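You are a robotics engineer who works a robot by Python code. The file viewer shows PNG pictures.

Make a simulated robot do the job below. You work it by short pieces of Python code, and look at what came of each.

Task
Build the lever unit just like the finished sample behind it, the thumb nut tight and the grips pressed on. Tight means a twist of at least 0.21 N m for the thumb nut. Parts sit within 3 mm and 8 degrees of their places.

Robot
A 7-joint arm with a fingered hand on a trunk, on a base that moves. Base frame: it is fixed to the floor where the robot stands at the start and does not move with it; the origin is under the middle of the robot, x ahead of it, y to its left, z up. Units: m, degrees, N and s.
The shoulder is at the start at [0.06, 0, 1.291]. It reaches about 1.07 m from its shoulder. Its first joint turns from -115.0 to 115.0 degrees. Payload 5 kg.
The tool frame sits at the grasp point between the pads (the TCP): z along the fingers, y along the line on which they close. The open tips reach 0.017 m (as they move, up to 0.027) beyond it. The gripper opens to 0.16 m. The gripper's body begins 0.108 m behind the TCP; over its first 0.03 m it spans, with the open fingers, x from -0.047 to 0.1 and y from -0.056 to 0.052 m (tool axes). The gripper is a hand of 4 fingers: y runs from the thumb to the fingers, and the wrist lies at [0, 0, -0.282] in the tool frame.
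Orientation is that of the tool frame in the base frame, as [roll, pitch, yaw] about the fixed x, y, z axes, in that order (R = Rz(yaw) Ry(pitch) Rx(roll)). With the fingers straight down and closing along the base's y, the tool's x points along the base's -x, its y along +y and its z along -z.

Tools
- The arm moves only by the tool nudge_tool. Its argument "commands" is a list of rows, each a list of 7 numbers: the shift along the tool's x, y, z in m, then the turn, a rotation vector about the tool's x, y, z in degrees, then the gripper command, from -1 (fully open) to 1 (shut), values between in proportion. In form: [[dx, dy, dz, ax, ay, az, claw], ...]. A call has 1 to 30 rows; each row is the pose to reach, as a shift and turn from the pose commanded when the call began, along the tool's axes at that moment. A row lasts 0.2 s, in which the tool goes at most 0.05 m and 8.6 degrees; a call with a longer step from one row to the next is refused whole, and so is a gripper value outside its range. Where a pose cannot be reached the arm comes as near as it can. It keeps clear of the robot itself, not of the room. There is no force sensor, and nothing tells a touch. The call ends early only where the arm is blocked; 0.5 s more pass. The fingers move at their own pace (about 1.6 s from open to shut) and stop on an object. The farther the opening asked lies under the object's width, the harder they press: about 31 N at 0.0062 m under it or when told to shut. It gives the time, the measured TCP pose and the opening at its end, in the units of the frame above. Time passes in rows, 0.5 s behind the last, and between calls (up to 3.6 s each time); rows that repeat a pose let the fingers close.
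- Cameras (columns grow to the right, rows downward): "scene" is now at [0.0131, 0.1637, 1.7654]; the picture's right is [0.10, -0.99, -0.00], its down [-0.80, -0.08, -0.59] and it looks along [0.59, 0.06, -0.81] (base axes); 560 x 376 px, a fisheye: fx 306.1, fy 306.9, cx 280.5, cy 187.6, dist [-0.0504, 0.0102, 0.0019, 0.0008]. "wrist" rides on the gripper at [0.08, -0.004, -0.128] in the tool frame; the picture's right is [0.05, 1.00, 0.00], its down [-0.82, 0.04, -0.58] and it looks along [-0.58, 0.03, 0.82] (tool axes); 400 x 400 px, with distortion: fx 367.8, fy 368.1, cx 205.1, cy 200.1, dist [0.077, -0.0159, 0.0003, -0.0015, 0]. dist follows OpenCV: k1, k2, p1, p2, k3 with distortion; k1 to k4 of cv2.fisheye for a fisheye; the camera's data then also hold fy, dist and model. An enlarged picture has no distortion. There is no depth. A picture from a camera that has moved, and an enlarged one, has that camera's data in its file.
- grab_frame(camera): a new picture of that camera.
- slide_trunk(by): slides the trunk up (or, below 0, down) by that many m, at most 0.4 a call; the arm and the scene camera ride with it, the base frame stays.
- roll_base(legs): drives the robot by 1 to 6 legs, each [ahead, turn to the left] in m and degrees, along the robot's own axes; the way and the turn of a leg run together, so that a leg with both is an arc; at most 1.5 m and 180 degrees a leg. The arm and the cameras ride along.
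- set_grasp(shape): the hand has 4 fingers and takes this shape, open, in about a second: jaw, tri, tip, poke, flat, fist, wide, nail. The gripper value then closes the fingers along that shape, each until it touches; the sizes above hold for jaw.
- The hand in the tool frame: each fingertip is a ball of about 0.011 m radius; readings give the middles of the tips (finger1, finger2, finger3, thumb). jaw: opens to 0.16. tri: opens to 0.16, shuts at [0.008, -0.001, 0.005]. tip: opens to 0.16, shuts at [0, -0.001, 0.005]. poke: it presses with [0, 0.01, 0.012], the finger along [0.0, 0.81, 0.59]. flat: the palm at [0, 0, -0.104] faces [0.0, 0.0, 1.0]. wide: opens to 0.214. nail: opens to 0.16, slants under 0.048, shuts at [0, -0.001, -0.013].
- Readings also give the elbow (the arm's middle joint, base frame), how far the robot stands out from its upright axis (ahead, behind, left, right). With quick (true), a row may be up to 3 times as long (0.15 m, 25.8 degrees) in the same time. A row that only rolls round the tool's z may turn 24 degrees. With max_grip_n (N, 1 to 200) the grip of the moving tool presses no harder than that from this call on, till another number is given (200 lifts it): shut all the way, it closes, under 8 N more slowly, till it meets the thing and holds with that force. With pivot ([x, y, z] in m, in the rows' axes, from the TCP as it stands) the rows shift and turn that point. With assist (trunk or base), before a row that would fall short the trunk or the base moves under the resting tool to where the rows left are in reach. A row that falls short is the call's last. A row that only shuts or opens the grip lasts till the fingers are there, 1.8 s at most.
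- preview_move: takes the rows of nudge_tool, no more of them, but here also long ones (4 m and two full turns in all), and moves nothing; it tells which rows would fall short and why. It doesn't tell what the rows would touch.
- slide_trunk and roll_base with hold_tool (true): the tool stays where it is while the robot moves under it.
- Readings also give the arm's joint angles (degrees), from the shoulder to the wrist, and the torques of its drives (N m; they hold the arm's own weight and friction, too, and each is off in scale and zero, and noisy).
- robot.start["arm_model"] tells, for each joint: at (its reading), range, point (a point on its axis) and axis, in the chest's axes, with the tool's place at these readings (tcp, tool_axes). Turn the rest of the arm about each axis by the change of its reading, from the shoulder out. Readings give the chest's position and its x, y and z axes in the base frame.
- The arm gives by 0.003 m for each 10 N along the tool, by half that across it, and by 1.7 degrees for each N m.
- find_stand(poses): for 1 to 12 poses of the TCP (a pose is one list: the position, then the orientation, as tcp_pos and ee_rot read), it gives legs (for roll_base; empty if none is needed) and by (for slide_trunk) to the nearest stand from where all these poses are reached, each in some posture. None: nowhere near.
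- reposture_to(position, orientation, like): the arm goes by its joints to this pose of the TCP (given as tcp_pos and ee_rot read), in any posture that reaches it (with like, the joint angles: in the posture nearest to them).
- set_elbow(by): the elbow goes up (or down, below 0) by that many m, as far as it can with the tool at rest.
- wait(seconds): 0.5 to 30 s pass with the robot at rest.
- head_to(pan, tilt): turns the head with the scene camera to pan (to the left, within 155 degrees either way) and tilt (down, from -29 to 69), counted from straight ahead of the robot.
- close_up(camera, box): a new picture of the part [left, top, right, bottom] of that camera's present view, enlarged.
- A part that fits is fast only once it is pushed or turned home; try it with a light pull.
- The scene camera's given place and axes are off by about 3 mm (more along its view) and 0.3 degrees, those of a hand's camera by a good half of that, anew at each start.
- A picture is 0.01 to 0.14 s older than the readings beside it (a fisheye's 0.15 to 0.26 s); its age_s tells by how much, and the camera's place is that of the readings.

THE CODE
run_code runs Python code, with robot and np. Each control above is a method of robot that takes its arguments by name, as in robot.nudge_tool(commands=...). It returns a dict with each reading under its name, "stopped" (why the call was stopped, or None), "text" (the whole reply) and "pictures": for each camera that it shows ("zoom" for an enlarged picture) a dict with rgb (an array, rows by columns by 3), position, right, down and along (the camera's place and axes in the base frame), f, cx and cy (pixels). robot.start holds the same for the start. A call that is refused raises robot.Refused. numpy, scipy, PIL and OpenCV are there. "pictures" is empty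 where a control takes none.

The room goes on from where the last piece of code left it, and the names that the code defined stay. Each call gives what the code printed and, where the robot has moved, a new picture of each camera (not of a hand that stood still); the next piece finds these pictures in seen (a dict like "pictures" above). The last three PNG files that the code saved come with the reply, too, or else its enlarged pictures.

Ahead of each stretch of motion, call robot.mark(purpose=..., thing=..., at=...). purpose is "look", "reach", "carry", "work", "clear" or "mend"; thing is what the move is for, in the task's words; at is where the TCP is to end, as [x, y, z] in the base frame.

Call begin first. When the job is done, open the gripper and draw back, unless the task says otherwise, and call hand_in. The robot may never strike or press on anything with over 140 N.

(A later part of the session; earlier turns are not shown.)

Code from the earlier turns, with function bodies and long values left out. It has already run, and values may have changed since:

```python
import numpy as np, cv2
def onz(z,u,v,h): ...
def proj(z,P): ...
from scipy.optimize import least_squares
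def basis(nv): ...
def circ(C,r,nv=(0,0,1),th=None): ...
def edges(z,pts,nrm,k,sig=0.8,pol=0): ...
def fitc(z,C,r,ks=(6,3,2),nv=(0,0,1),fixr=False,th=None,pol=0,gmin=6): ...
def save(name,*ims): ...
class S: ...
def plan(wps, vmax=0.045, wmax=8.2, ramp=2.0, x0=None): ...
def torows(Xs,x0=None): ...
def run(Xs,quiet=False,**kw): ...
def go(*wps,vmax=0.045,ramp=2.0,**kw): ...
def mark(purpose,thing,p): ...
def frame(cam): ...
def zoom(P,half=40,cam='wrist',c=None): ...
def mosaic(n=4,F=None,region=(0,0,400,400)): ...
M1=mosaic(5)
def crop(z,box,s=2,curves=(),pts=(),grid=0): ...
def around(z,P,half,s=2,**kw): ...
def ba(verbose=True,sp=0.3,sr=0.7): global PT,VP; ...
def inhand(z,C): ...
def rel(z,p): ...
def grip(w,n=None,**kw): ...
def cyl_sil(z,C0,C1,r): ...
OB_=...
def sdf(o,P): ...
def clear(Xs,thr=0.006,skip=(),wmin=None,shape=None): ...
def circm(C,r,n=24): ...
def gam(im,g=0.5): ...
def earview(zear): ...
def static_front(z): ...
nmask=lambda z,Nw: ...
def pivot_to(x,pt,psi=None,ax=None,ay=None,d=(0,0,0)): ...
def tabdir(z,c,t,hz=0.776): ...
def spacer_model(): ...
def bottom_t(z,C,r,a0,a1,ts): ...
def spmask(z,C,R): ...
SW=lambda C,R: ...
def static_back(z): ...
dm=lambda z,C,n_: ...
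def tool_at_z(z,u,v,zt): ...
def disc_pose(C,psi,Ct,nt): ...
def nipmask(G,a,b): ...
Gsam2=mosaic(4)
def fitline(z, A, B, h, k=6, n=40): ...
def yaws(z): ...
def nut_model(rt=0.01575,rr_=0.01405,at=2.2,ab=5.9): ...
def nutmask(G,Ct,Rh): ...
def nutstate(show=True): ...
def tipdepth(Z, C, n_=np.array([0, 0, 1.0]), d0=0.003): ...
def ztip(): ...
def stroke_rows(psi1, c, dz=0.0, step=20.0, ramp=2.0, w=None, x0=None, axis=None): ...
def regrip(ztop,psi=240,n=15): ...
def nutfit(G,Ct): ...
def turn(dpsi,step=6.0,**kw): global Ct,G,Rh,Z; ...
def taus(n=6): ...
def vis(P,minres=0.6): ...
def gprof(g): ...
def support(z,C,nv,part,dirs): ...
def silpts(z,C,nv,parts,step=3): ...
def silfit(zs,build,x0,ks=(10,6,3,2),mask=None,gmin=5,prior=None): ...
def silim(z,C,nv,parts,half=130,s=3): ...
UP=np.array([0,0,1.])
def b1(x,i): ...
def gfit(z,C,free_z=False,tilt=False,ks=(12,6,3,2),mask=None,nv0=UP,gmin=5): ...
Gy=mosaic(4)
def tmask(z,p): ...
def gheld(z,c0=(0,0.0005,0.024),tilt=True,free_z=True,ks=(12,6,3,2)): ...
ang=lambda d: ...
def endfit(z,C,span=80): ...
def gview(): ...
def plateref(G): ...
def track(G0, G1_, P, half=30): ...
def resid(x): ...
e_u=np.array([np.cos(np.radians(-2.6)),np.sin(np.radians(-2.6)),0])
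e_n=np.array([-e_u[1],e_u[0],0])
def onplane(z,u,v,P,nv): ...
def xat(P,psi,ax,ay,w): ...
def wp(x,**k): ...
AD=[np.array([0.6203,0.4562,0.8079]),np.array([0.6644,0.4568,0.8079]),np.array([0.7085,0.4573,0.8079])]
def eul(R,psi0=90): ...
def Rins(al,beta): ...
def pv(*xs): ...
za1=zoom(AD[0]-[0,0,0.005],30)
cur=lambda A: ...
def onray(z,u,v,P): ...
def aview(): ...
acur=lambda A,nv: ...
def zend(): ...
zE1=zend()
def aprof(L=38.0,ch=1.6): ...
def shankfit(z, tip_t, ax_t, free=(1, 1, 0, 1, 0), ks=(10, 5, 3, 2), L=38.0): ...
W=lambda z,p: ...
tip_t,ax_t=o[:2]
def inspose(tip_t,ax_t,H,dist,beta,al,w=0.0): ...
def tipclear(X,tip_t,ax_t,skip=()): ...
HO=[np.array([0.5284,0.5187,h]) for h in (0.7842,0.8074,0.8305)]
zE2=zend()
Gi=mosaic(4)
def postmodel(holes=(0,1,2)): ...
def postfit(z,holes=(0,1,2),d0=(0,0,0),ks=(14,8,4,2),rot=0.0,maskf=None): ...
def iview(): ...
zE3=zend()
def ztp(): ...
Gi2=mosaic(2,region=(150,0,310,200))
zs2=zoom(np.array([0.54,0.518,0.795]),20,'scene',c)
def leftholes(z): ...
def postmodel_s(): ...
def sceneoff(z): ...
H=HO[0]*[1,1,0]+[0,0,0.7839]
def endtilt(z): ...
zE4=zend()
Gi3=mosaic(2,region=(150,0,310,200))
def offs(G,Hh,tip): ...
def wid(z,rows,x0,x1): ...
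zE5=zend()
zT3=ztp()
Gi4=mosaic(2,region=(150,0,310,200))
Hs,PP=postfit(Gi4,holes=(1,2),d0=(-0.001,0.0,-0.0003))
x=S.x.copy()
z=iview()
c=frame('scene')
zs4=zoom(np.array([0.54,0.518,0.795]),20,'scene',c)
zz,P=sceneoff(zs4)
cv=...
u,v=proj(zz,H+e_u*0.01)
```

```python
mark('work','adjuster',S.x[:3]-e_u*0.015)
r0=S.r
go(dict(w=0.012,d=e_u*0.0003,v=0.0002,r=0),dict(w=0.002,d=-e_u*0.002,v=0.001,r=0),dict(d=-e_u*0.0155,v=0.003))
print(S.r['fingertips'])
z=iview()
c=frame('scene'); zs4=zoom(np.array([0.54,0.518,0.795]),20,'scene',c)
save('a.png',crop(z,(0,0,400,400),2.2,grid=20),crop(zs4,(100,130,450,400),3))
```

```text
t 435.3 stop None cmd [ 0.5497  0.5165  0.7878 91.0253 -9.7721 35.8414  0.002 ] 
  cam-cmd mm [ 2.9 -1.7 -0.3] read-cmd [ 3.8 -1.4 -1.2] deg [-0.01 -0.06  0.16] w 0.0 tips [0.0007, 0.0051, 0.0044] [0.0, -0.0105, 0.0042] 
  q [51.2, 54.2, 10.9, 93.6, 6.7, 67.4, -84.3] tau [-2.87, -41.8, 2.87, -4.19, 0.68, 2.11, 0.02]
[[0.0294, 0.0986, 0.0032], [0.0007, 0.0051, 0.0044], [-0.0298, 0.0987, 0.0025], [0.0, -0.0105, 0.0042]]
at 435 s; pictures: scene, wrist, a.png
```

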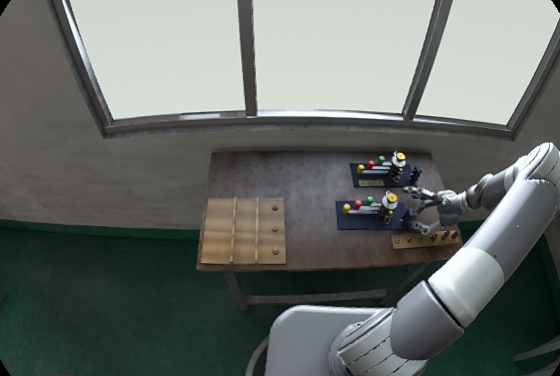

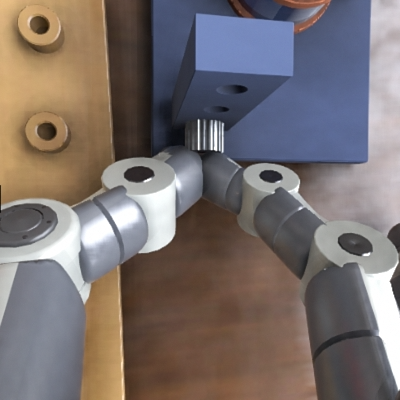

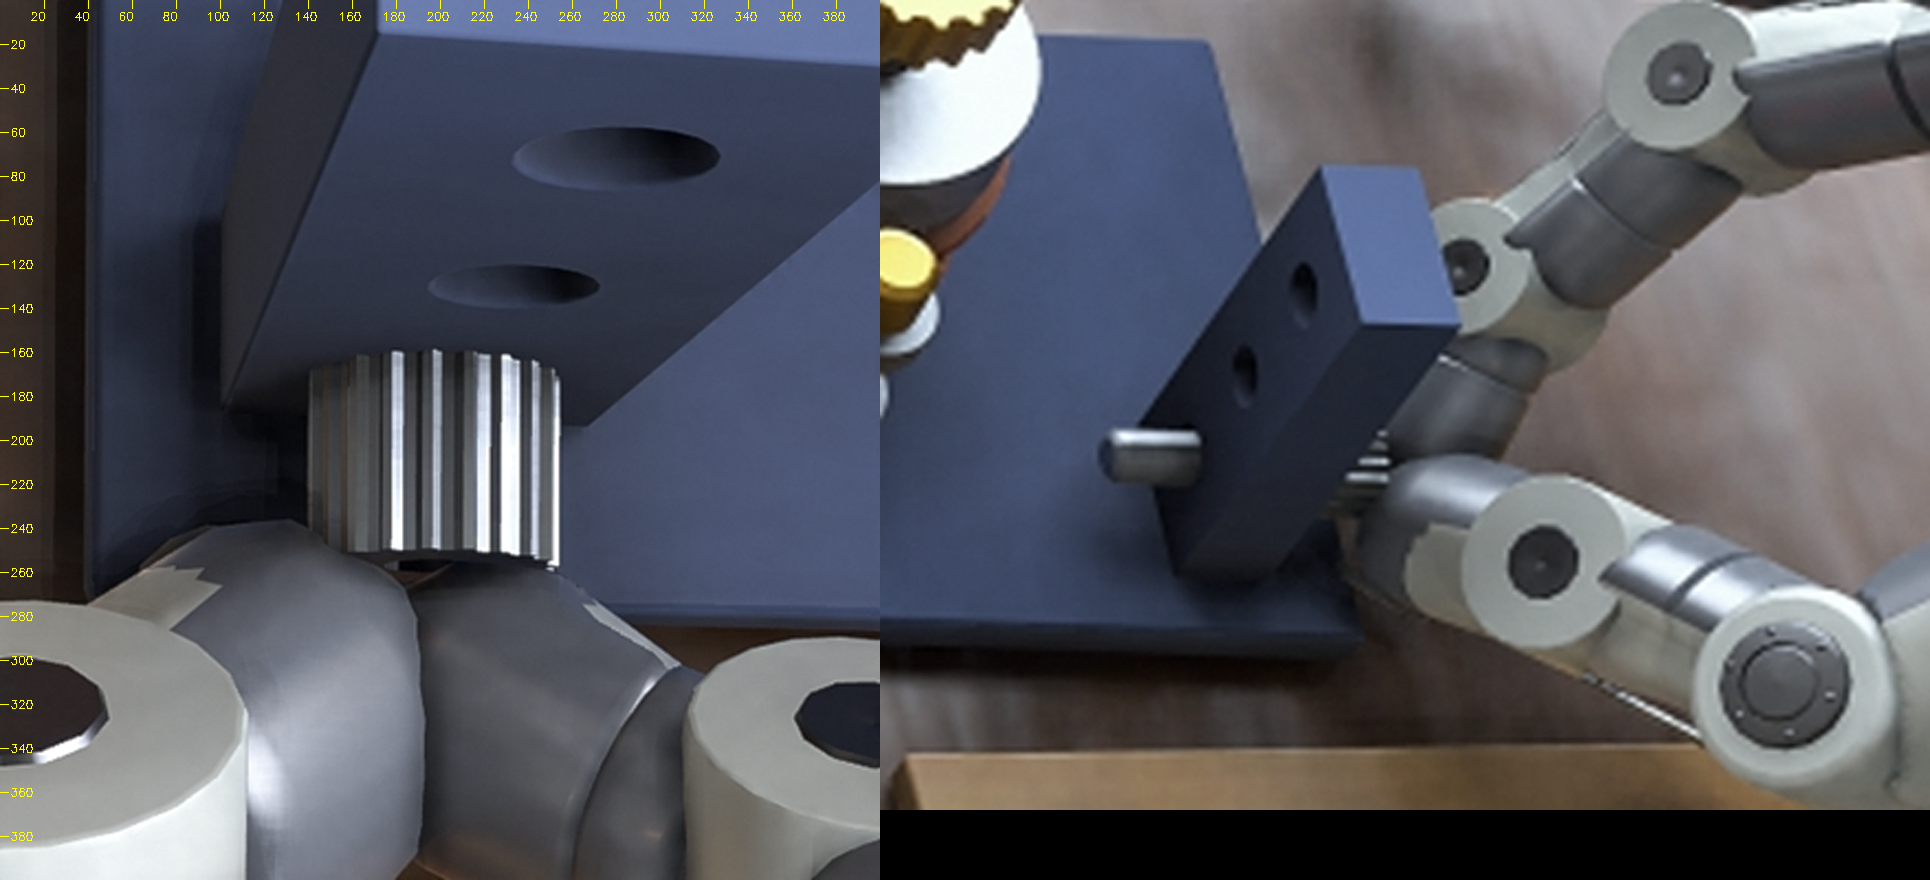

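```python
Gh1=mosaic(2,region=(140,0,310,200))
Hs,PP=postfit(Gh1,holes=(1,2),d0=(-0.001,0.0,-0.0003))
zh=zoom(Hs[0]+e_u*0.005,24)
save('a.png',crop(zh,(0,0,400,400),2.2,curves=[circ(Hs[0],0.008,e_u),circ(Hs[0]+e_u*0.012,0.008,e_u)],grid=20))
zz,P=sceneoff(zs4)
for nm,Pp in [('rack corner',PT['rk-+']),('plate corner',PT['pl+-']),('post',PT['p+-'])]:
    z2=dict(zs4); print(nm,track(zs2,zs4,Pp,half=18))
# sample: tip protrusion
for G in (Gsam2,):
    A=onz(G,416-0,1170,0.845)
save('b.png',around(Gsam2,(0.59,0.686,0.83),110,4,grid=20),around(Gy,(0.612,0.686,0.835),220,2,grid=40))
```

```text
mosaic 732 755 1375 1.3 s
post offset mm [-2.41  0.56 -7.71 -0.    0.    0.  ] inl 0.93 161
scene off [1.22 0.02] 0.9
rack corner (array([ 0.62, -0.  ]), 0.99)
plate corner (array([-6.69,  2.54]), 0.59)
post (array([-14.56,   0.01]), 0.78)
at 435 s; pictures: a.png, b.png
```

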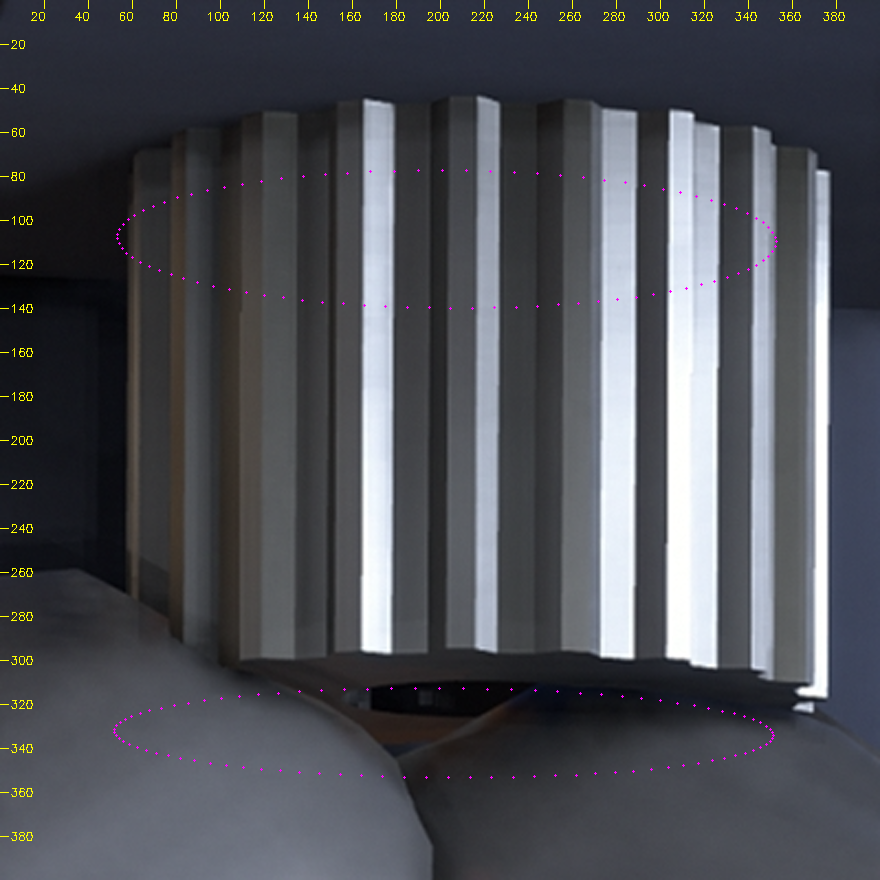

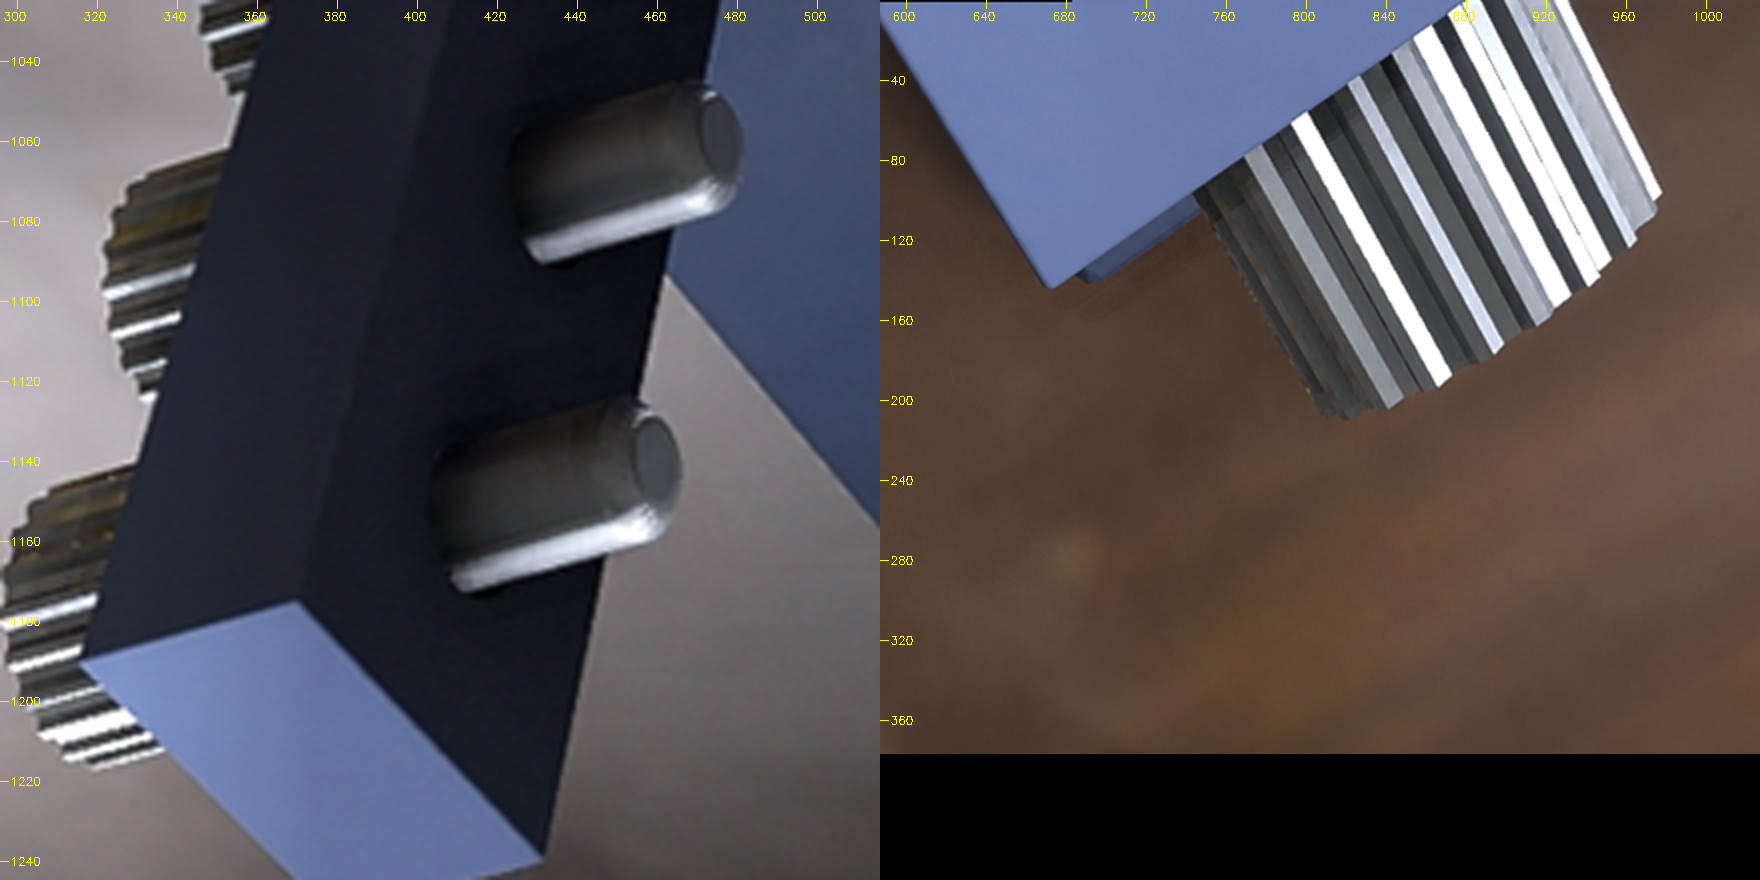

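```python
def postinit(z,obs):
    c=HO[0]*[1,1,0]; M={'h0':c+[0,0,.7839],'h1':c+[0,0,.8071],'h2':c+[0,0,.8303],'b-':c-e_n*.0129+[0,0,.77],'b+':c+e_n*.0129+[0,0,.77],'t-':c-e_n*.0129+[0,0,.845],'t+':c+e_n*.0129+[0,0,.845]}
    s=least_squares(lambda x:np.concatenate([proj(z,M[k]+x*1e-3)-v for k,v in obs.items()]),[0,0,0]); print(s.x.round(2),s.fun.round(1)); return s.x*1e-3
d0=postinit(z,{'h1':(233,130),'h2':(280,72),'b-':(101.5,187),'b+':(267,194),'t-':(173,15)})
Hs,PP=postfit(Gh1,holes=(1,2),d0=d0,ks=(4,2))
save('a.png',crop(zh,(0,0,400,400),2.2,curves=[circ(Hs[0],0.008,e_u),circ(Hs[0]+e_u*0.012,0.008,e_u)],grid=20))
zz,P=sceneoff(zs4); Hl=H-e_u*0.0137
cv=[circ(H-e_u*0.026,0.0024,e_u),circ(H-e_u*0.0247,0.004,e_u)]
u,v=proj(zz,Hl)
zS=zoom(np.array([0.59,0.686,0.80]),20,'scene',c)
save('b.png',crop(zz,(u-60,v-70,u+70,v+45),7,curves=[P]+[k[::4] for k in cv],grid=10),crop(zS,(200,200,360,330),6))
```

```text
[-2.56  0.74 -0.71] [ 0.1  0.8 -1.4  1.3  1.2  0.5 -0.2  0.   0.6 -1.9]
post offset mm [-2.38  0.55  0.26 -0.    0.    0.  ] inl 0.91 311
scene off [1.22 0.02] 0.9
at 435 s; pictures: a.png, b.png
```

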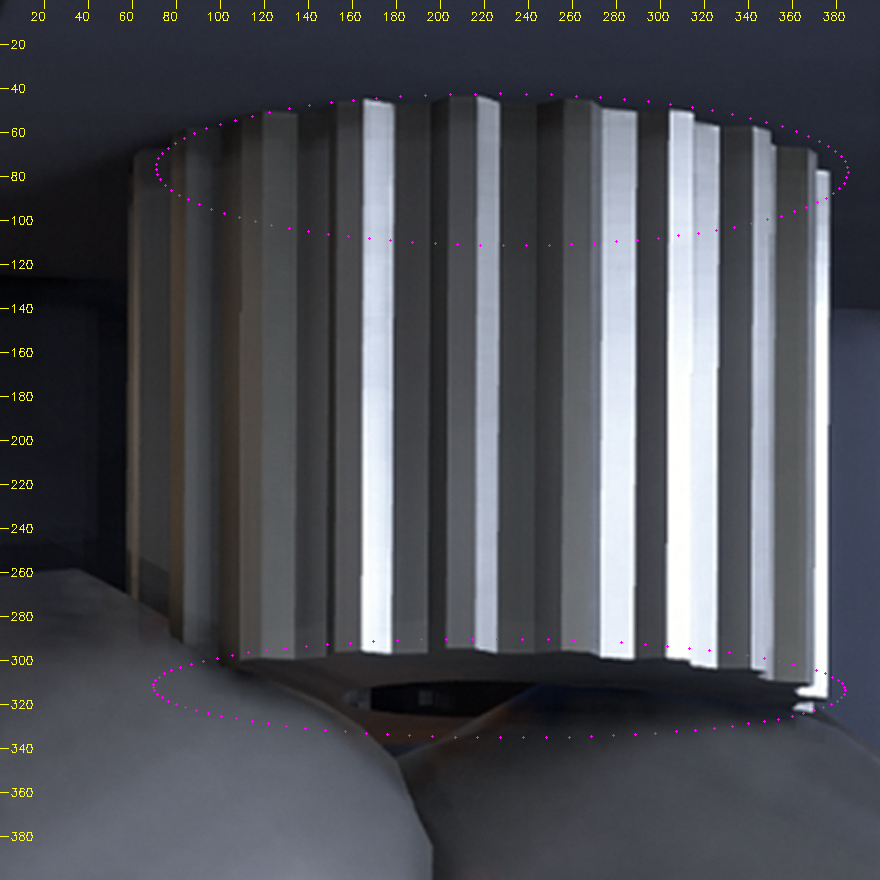

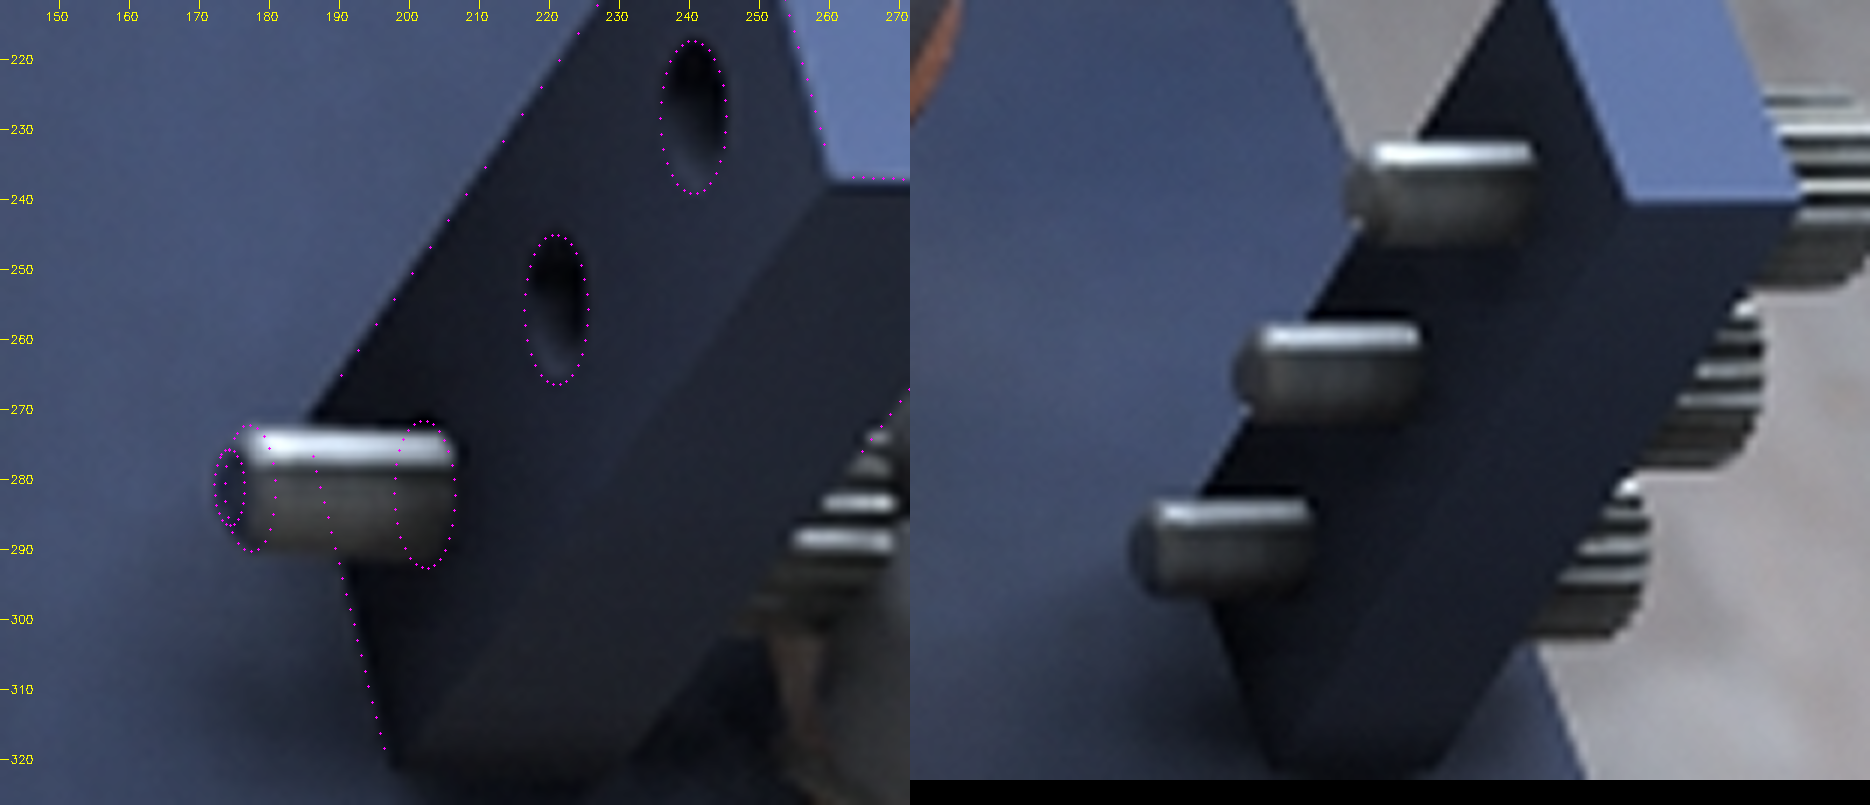

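```python
go(dict(d=-e_u*0.0035,v=0.003),ramp=1)
OB_['adj0']=('b',(HO[0]+e_u*0.006)[:2],(0.006,0.008),0.792,-2.6)
AL=40; S.sq=0
for psi in (80,87):
    print(psi,end=' '); S.sq=1; clear(xat(AD[1]-[0,0,0.003],psi,-3.6,-AL,0.028),0.02); S.sq=0
hov=xat(AD[1]+[0,0,0.018],82,-3.6,-AL,0.028)
X=plan([dict(d=e_u*0.022+[0,0,0.004],r=0.008,v=0.012),dict(u=0.61,n=0.495,z=0.85,psi=87,ax=-5,ay=5,w=0.028,r=0.03),dict(u=0.655,n=0.46,z=0.845,psi=82,ax=-3.6,ay=-36,r=0.015),wp(hov)])
clear(X,0.015); print(len(X)); print(robot.preview_move(commands=torows(X))['text'])
```

```text
t 436.0 stop None cmd [ 0.5462  0.5167  0.7878 91.0253 -9.7721 35.8414  0.002 ] 
  cam-cmd mm [ 6.3 -1.   0.4] read-cmd [ 7.  -1.6 -0.9] deg [ 0.07 -0.39  0.05] w 0.0 tips [-0.0001, 0.0053, 0.0064] [0.0, -0.0105, 0.0042] 
  q [51.2, 53.9, 10.9, 94.0, 6.9, 66.9, -84.1] tau [-5.85, -38.26, 4.56, -1.39, 0.87, 3.67, 0.03]
80 clear: {'table': (np.float64(16.7), 's1_0', 0.0), 'post': (np.float64(14.3), 'cam', 0.0), 'a2': (np.float64(3.0), 't0', 0.0)} rows 1
87 clear: {'table': (np.float64(16.7), 's1_0', 0.0), 'a2': (np.float64(3.0), 't0', 0.0)} rows 1
clear: {'table': (np.float64(7.3), 't0', 0.0), 'plate': (np.float64(0.3), 't0', 0.0), 'post': (np.float64(3.7), 't0', 0.0), 'rack': (np.float64(13.9), 't0', 0.0), 'adj0': (np.float64(-5.2), 't0', 0.0), 'a2': (np.float64(9.5), 't0', 12.0)} rows 13
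13
every row is in reach
fingertips at the last pose, as now bent (base frame): [[0.838, -0.172, 0.81], [0.774, -0.24, 0.824], [0.86, -0.212, 0.848], [0.76, -0.247, 0.825]]
at 436 s; pictures: scene, wrist
```

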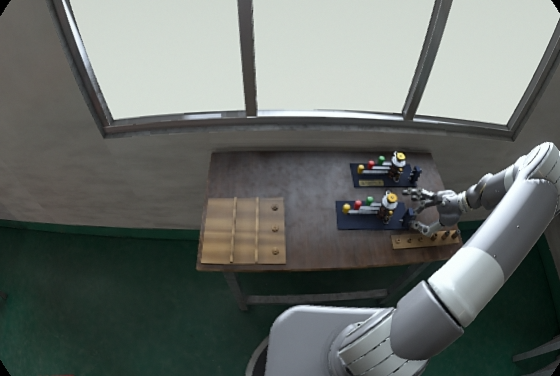

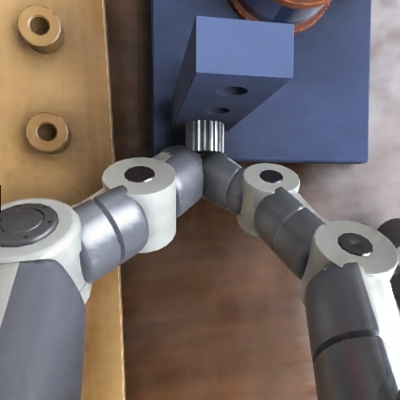

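```python
hov=xat(AD[1]+[0,0,0.018],86,-3.6,-AL,0.028)
X=plan([dict(d=e_u*0.024+[0,0,0.003],w=0.008,r=0.008,v=0.012),dict(u=0.61,n=0.495,z=0.85,psi=88,ax=-5,ay=5,w=0.028,r=0.03),dict(u=0.655,n=0.46,z=0.845,psi=86,ax=-3.6,ay=-36,r=0.015),wp(hov)])
clear(X,0.012)
mark('reach','adjuster',AD[1])
run(X)
Ga2=mosaic(4)
za2=zoom(AD[1]-[0,0,0.008],36)
save('a.png',crop(za2,(0,0,400,400),2,curves=cur(AD[1])+[circ(AD[1]-[0,0,0.0122],0.009)],grid=20))
save('b.png',Ga2['rgb'])
```

```text
clear: {'table': (np.float64(7.0), 't0', 0.0), 'plate': (np.float64(-0.0), 't0', 0.0), 'post': (np.float64(3.4), 't0', 0.0), 'adj0': (np.float64(-5.4), 't0', 0.0), 'a2': (np.float64(9.5), 't0', 13.0)} rows 14
t 439.3 stop None cmd [  0.6614   0.4564   0.8295  86.      -3.6    -40.       0.028 ] 
  cam-cmd mm [-0.7  2.1 -1.6] read-cmd [ 2.4 -1.  -1. ] deg [ 0.24  0.05 -0.15] w 0.0268 tips [-0.0001, 0.0247, 0.0073] [0.0004, -0.0261, 0.0045] 
  q [-21.7, 52.5, -50.9, 126.8, -11.0, -1.2, -1.8] tau [-0.5, -29.1, -7.14, -3.2, 0.13, -0.13, 0.22]
mosaic 1428 1443 1328 6.2 s
at 439 s; pictures: scene, wrist, a.png, b.png
```

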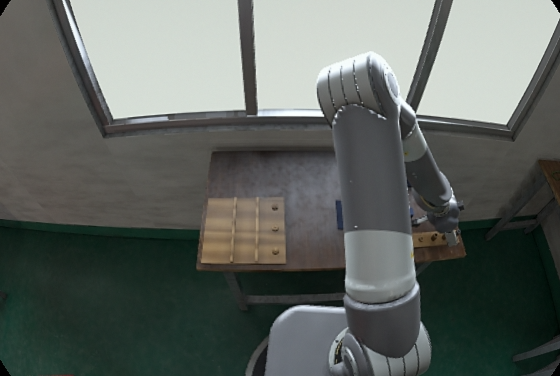

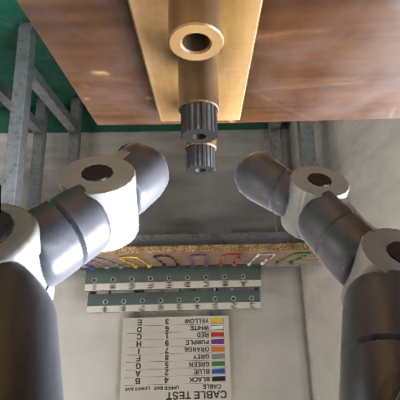

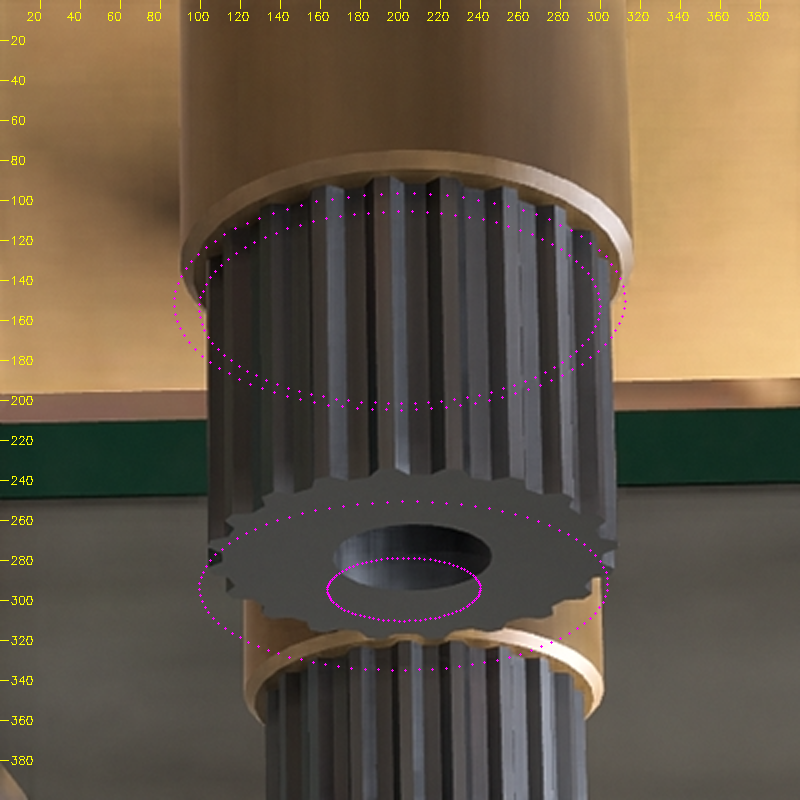

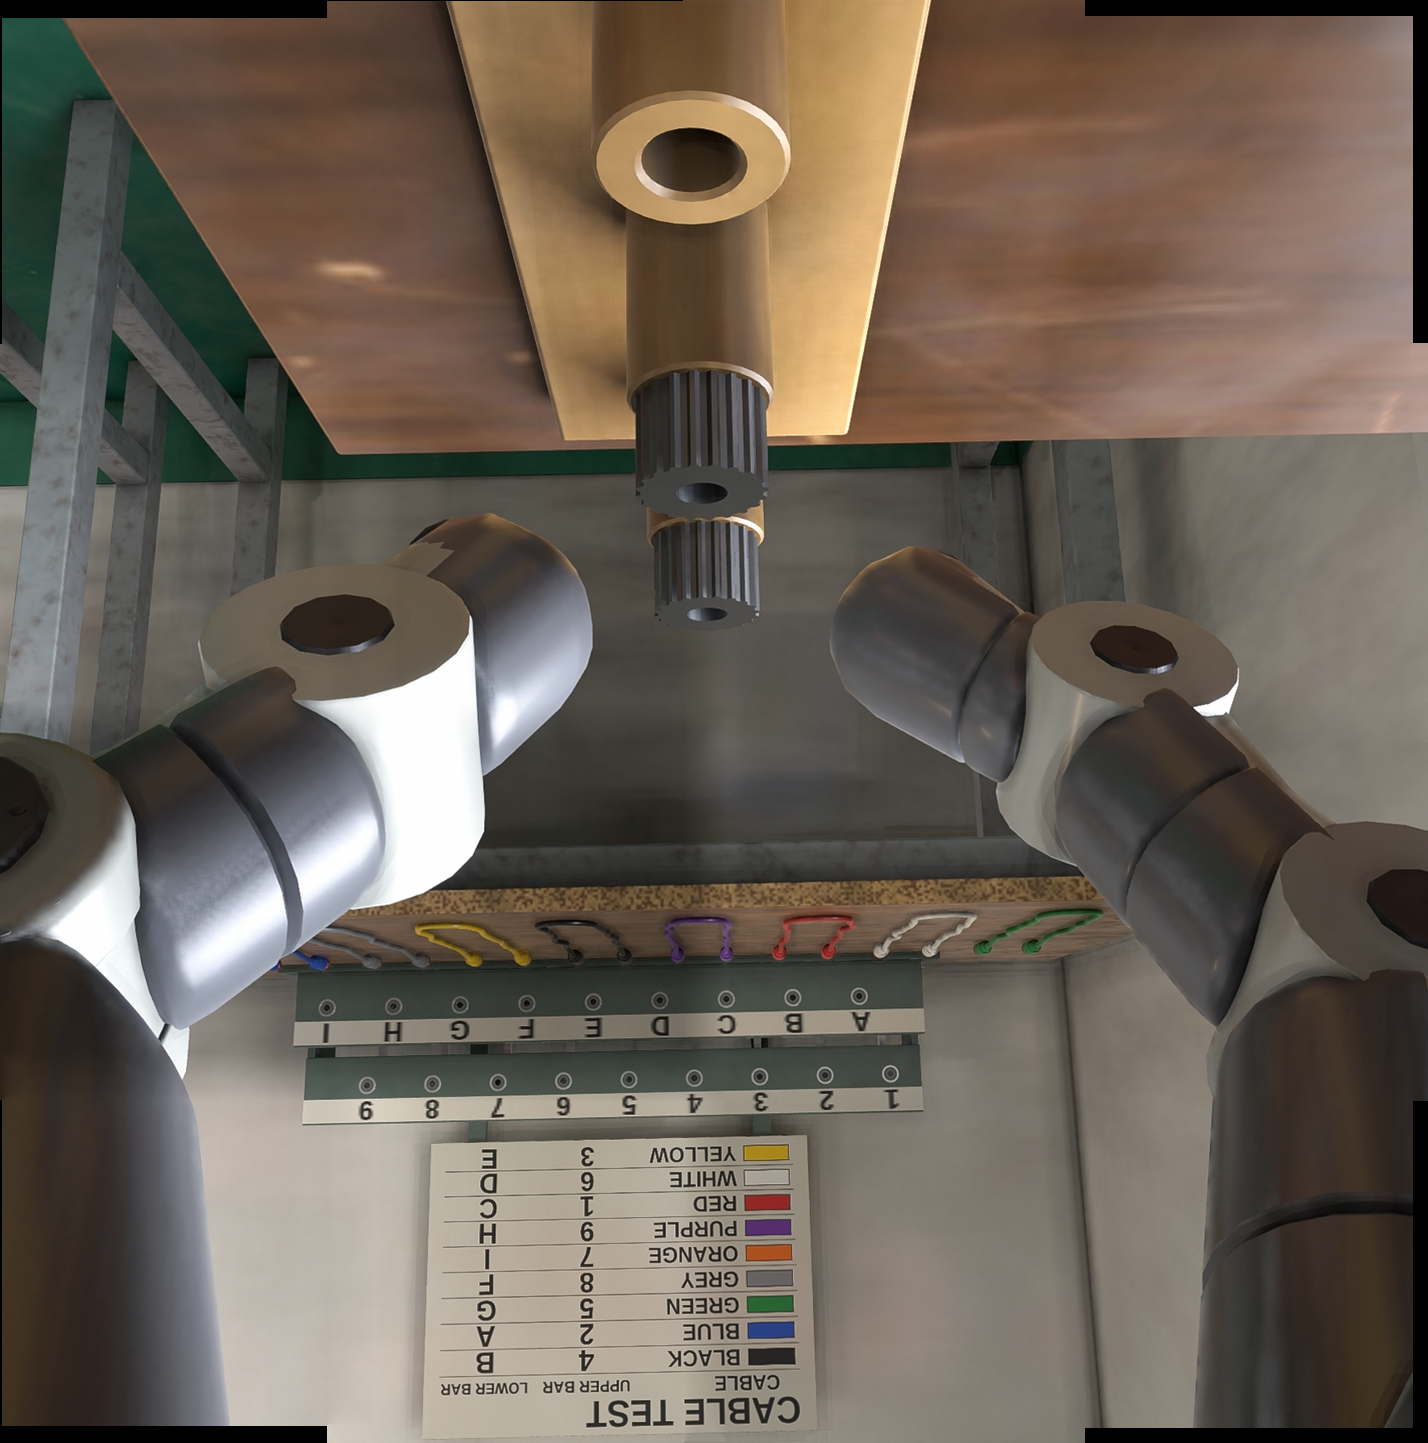

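```python
zk=zoom(AD[1]-[0,0,0.0015],22)
A0=onray(za2,206,278.3,AD[1]); print(A0,rel(za2,A0))
def rect(z,C,nv,half=0.010,n=900):
    a,b,nv=basis(nv); s=np.linspace(-half,half,n); P=C+s[None,:,None]*a+s[:,None,None]*b; p=proj(z,P.reshape(-1,3)).reshape(n,n,2).astype(np.float32)
    return cv2.remap(z['rgb'],p[...,0],p[...,1],cv2.INTER_CUBIC)
Ak=zk['tcp']+zk['Rt']@inhand(za2,A0)
C1=onz(M1,1086.5,364.5,0.8079)
save('a.png',crop(zk,(0,0,400,400),2.25,grid=20),rect(M1,fitc(M1,C1,0.003,ks=(5,3,2))[0],UP))
```

```text
[0.6639 0.4572 0.8068] [0.6642 0.4561 0.8076]
at 439 s; pictures: a.png
```

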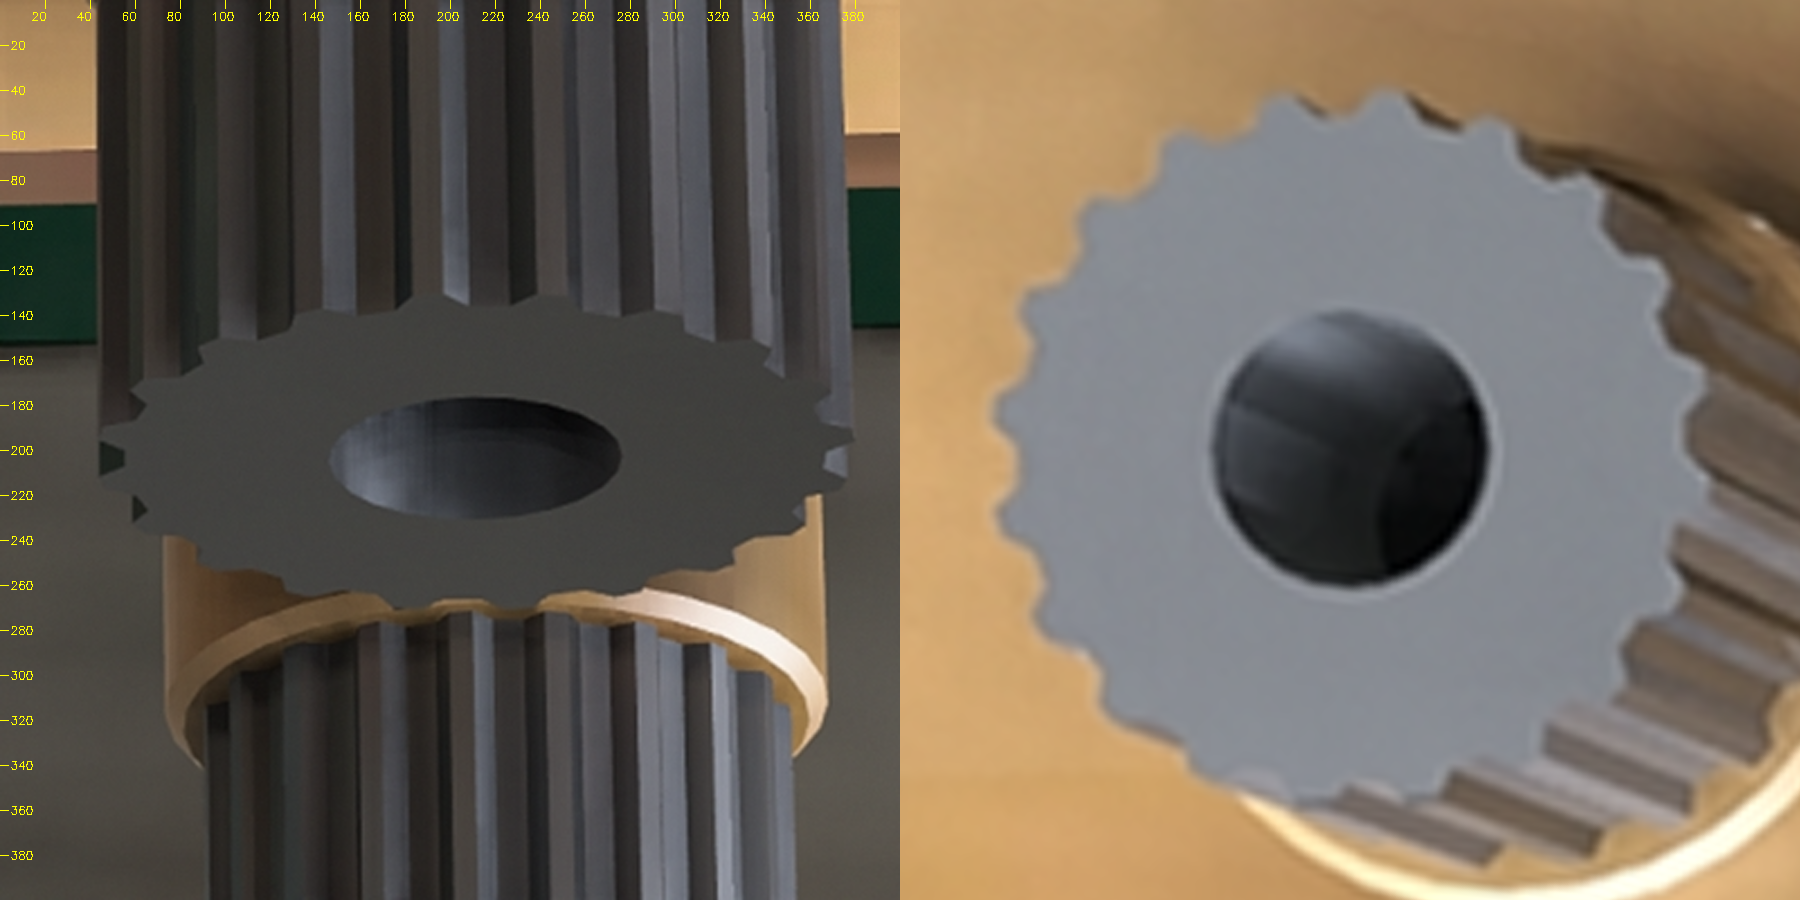

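```python
KN=np.array([7.44,2.3,5.4,12.0])
def kverts(ph,k):
    an=(np.arange(20)[:,None]*18+np.array([-k[2],-k[1],k[1],k[2]])[None]).ravel()+ph; r=np.tile([k[0],8,8,k[0]],20)*1e-3
    return np.c_[r*np.cos(np.radians(an)),r*np.sin(np.radians(an))]
def kgeo(z,C,nv,ph,k):
    # returns segments (A,B) : end-face outline, ridges, inner rim (visible ones)
    v=z['position']-C; a=v-nv*(v@nv); a/=np.linalg.norm(a); b=np.cross(nv,a); V=kverts(ph,k); P=C+V[:,:1]*a+V[:,1:]*b; return P,a,b,V
def kfit(z,C,nv,ph=None,k=KN,fitk=False,tilt=False,ks=(4,2.5,2),mask=None,quiet=False,face=True,maxang=50):
    C=np.array(C,float); nv=nv/np.linalg.norm(nv); _,a,b,_=kgeo(z,C,nv,0,k); d=C-z['position']; d/=np.linalg.norm(d); e2=np.cross(d,b)
    ts=np.array([.3,.7])
    def model(x):
        n2=nv+a*x[4]/100+b*x[5]/100; n2/=np.linalg.norm(n2); C2=C+(b*x[0]+e2*x[1]+d*x[2])*1e-3; kk=k+x[6:10]
        a2=a-n2*(a@n2); a2/=np.linalg.norm(a2); b2=np.cross(n2,a2); V=kverts(x[3],kk); P=C2+V[:,:1]*a2+V[:,1:]*b2; Q=np.roll(P,-1,0)
        A=[P+(Q-P)*t for t in ts]; T=[Q-P]*2
        A+=[P-n2*kk[3]*1e-3+(Q-P)*t for t in ts]; T+=[Q-P]*2
        for s in (1.5,3.5,6,8.5,10.5): A.append(P-n2*s*1e-3); T.append(np.tile(n2*1e-3,(80,1)))
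        return np.vstack(A),np.vstack(T),C2,n2,V
    def sel(V):
        an=np.abs(np.degrees(np.arctan2(V[:,1],V[:,0]))); tip=np.tile([0,1,1,0],20)>0
        near=an<70; rid=(an<maxang*0.7)|(tip&(an<maxang))
        return np.r_[np.tile(near|face,2),np.tile(an<60,2),np.tile(rid,5)]
    def meas(x,kk):
        A,T,_,_,V=model(x); p=proj(z,A); t=proj(z,A+T*0.05)-p; N=np.c_[t[:,1],-t[:,0]]; N/=np.linalg.norm(N,axis=1)[:,None]
        E,g=edges(z,p,N,kk); m=sel(V)&(g>3)
        if mask is not None: m&=mask(z,p)
        return E,N,m,g
    x=np.zeros(10)
    if ph is None:
        best=[]
        for p_ in np.arange(-9,9,0.75):
            x[3]=p_; A,T,_,_,V=model(x); E,N,m,g=meas(x,3); r=((proj(z,A)-E)*N).sum(1); best.append((np.sum(m*np.minimum(g,30)*np.exp(-r*r/3)),p_))
        ph=max(best)[1]
    x[3]=ph
    pw=np.array([0,0,0,0,0 if tilt else 100,0 if tilt else 100]+[0 if fitk else 100]*4)+1e-4
    for kk in ks:
        E,N,m,g=meas(x,kk)
        s=least_squares(lambda y:np.r_[((proj(z,model(y)[0][m])-E[m])*N[m]).sum(1),y*pw],x,loss='cauchy',f_scale=0.5); x=s.x
    A,T,C2,n2,V=model(x)
    if not quiet: print('kfit',x.round(2),'inl',np.mean(np.abs(s.fun)<0.7).round(2),m.sum())
    return dict(C=C2,nv=n2,ph=x[3],k=k+x[6:10],pts=A[m])
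o=kfit(zk,Ak,UP,fitk=True,ks=(6,4,2.5,2)); print(o['C'],o['k'],inhand(zk,o['C']))
zk2=zoom(AD[1]-[0,0,0.006],26); o2=kfit(zk2,W(zk2,inhand(zk,o['C'])),UP,ph=o['ph'],k=o['k'],fitk=True,tilt=True); print(o2['C'],o2['k'],o2['nv'],inhand(zk2,o2['C']))
save('a.png',crop(zk,(0,0,400,400),2.25,curves=[o['pts']]),crop(zk2,(0,0,400,400),2.25,curves=[o2['pts']]))
```

```text
kfit [-0.02 -0.04 -1.29  6.64 -0.   -0.   -0.04 -0.07  0.47  0.  ] inl 0.94 204
[0.6627 0.4572 0.8073] [ 7.4029  2.2334  5.8716 12.    ] [ 0.0124 -0.0013  0.0174]
kfit [ 0.02  0.02  0.13  6.49 -0.25 -0.37 -0.    0.03 -0.04  0.  ] inl 0.98 281
[0.6628 0.4572 0.8073] [ 7.4013  2.2607  5.8362 12.0013] [0.0025 0.0037 1.    ] [ 0.0123 -0.0013  0.0175]
at 439 s; pictures: a.png
```

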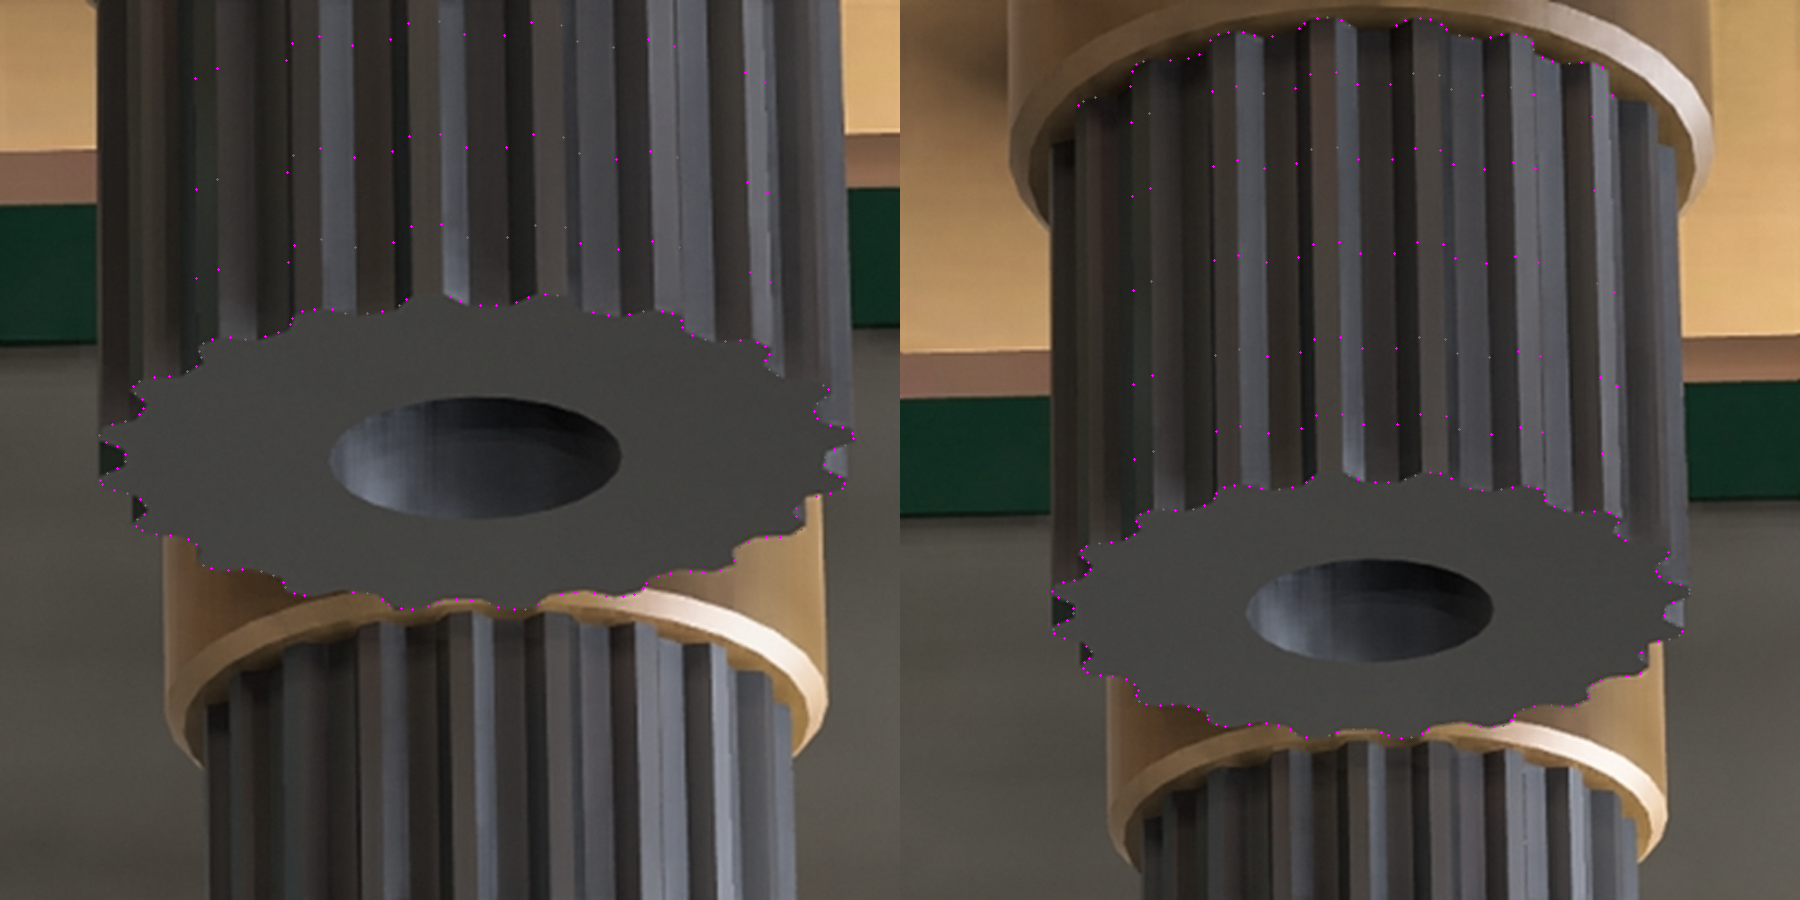

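```python
KN=np.array([7.40,2.25,5.85,12.0])
o=kfit(za1,A,UP,k=KN,ks=(5,3,2),mask=lambda z,p:p[:,0]<315); print('hover',o['C'],A)
top_t=tip_t+ax_t*0.0383
mk=lambda z,p:(p[:,0]>80)&(p[:,0]<330)
res={}
for nm,z_,dz in [('E1',zE1,0),('E2',zE2,-0.0002),('E3',zE3,0.0005),('E4',zE4,-0.0001),('E5',zE5,0.0002)]:
    t=top_t+ax_t*dz+(np.array([0,-0.0003,0]) if nm=='E5' else 0)
    o=kfit(z_,W(z_,t),z_['Rt']@ax_t,k=KN,ks=(7,4,2.5,2),tilt=True,mask=mk if nm!='E5' else (lambda z,p:(p[:,0]>110)&(p[:,0]<285)),quiet=False)
    Ct,nt=inhand(z_,o['C']),z_['Rt'].T@o['nv']; res[nm]=(Ct,nt); print(nm,(Ct*1e3).round(2),nt.round(4),'tip',((Ct-nt*0.038)*1e3).round(2),(tip_t*1e3).round(2))
for nm,G,kw in [('E2',Gi,{}),('E3',Gi2,dict(holes=(1,2),d0=(-0.0018,-0.0003,0.0004))),('E4',Gi3,dict(d0=(-0.001,0,-0.0003))),('E5',Gi4,dict(holes=(1,2),d0=(-0.0018,-0.0003,0)))]:
    Hh,_=postfit(G,**kw); Ct,nt=res[nm]; print(nm,offs(G,Hh[0],Ct-nt*0.038),'head',offs(G,Hh[0],Ct))
Hs,PP=postfit(Gh1,holes=(1,2),d0=d0,ks=(4,2))
o=kfit(zh,Hs[0]+e_u*0.0122-e_n*0.0005,e_u,k=KN,ks=(7,4,2.5,2),tilt=True,face=False,mask=lambda z,p:(p[:,1]<305)&(p[:,0]>105)); print('home',offs(Gh1,Hs[0],inhand(zh,o['C'])),o['nv'])
```

```text
kfit [0. 0. 0. 0. 0. 0. 0. 0. 0. 0.] inl 1.0 0
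hover [0.5809 0.6808 0.845 ] [0.5809 0.6808 0.845 ]
kfit [-0.12 -0.05 -0.8   7.36  0.05 -0.3   0.   -0.   -0.   -0.  ] inl 0.98 200
E1 [-2.54  1.04  1.87] [-0.8086  0.0398 -0.587 ] tip [28.19 -0.47 24.18] [28.05 -0.48 25.04]
kfit [-0.14 -0.15 -0.55  7.77  0.82 -0.4   0.    0.    0.    0.  ] inl 0.99 192
E2 [-2.59  1.07  2.15] [-0.804   0.0407 -0.5932] tip [27.96 -0.48 24.69] [28.05 -0.48 25.04]
kfit [-0.23  0.1  -0.45  7.7   2.4  -1.04 -0.   -0.   -0.   -0.04] inl 0.88 175
E3 [-3.01  1.17  1.95] [-0.7942  0.0467 -0.6058] tip [27.18 -0.6  24.97] [28.05 -0.48 25.04]
kfit [-0.18  0.05 -0.31  7.82 -1.04 -0.42 -0.   -0.   -0.   -0.  ] inl 0.97 179
E4 [-2.64  1.1   2.39] [-0.8149  0.0414 -0.5782] tip [28.33 -0.47 24.37] [28.05 -0.48 25.04]
kfit [ 0.02  0.1  -0.14 -6.73 -2.24  0.75 -0.    0.    0.    0.  ] inl 0.99 134
E5 [-2.94  0.61  2.4 ] [-0.8222  0.0299 -0.5684] tip [28.31 -0.52 23.99] [28.05 -0.48 25.04]
post offset mm [-1.58  0.49 -0.38 -0.   -0.    0.  ] inl 0.94 401
E2 [-7.95  1.07 -0.82] head [-45.95   1.    -1.1 ]
post offset mm [-1.86 -0.3   0.47 -0.    0.    0.  ] inl 0.82 303
E3 [-0.2   0.11 -1.33] head [-38.19  -0.04  -2.37]
post offset mm [-1.04  0.08 -0.36 -0.   -0.    0.  ] inl 0.93 399
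E4 [-1.36 -0.53 -2.24] head [-39.36  -0.68  -1.85]
post offset mm [-1.89 -0.28 -0.12 -0.    0.    0.  ] inl 0.96 311
E5 [ 1.12  0.45 -2.31] head [-36.87   0.65  -1.37]
post offset mm [-2.38  0.55  0.26 -0.    0.    0.  ] inl 0.91 311
kfit [ 0.04 -0.02 -1.91  2.38 -0.22 -0.12 -0.    0.    0.   -0.  ] inl 0.97 174
home [-12.49   0.85  -1.85] [ 0.999  -0.0438 -0.002 ]
at 439 s; pictures: none, as the robot has not moved
```

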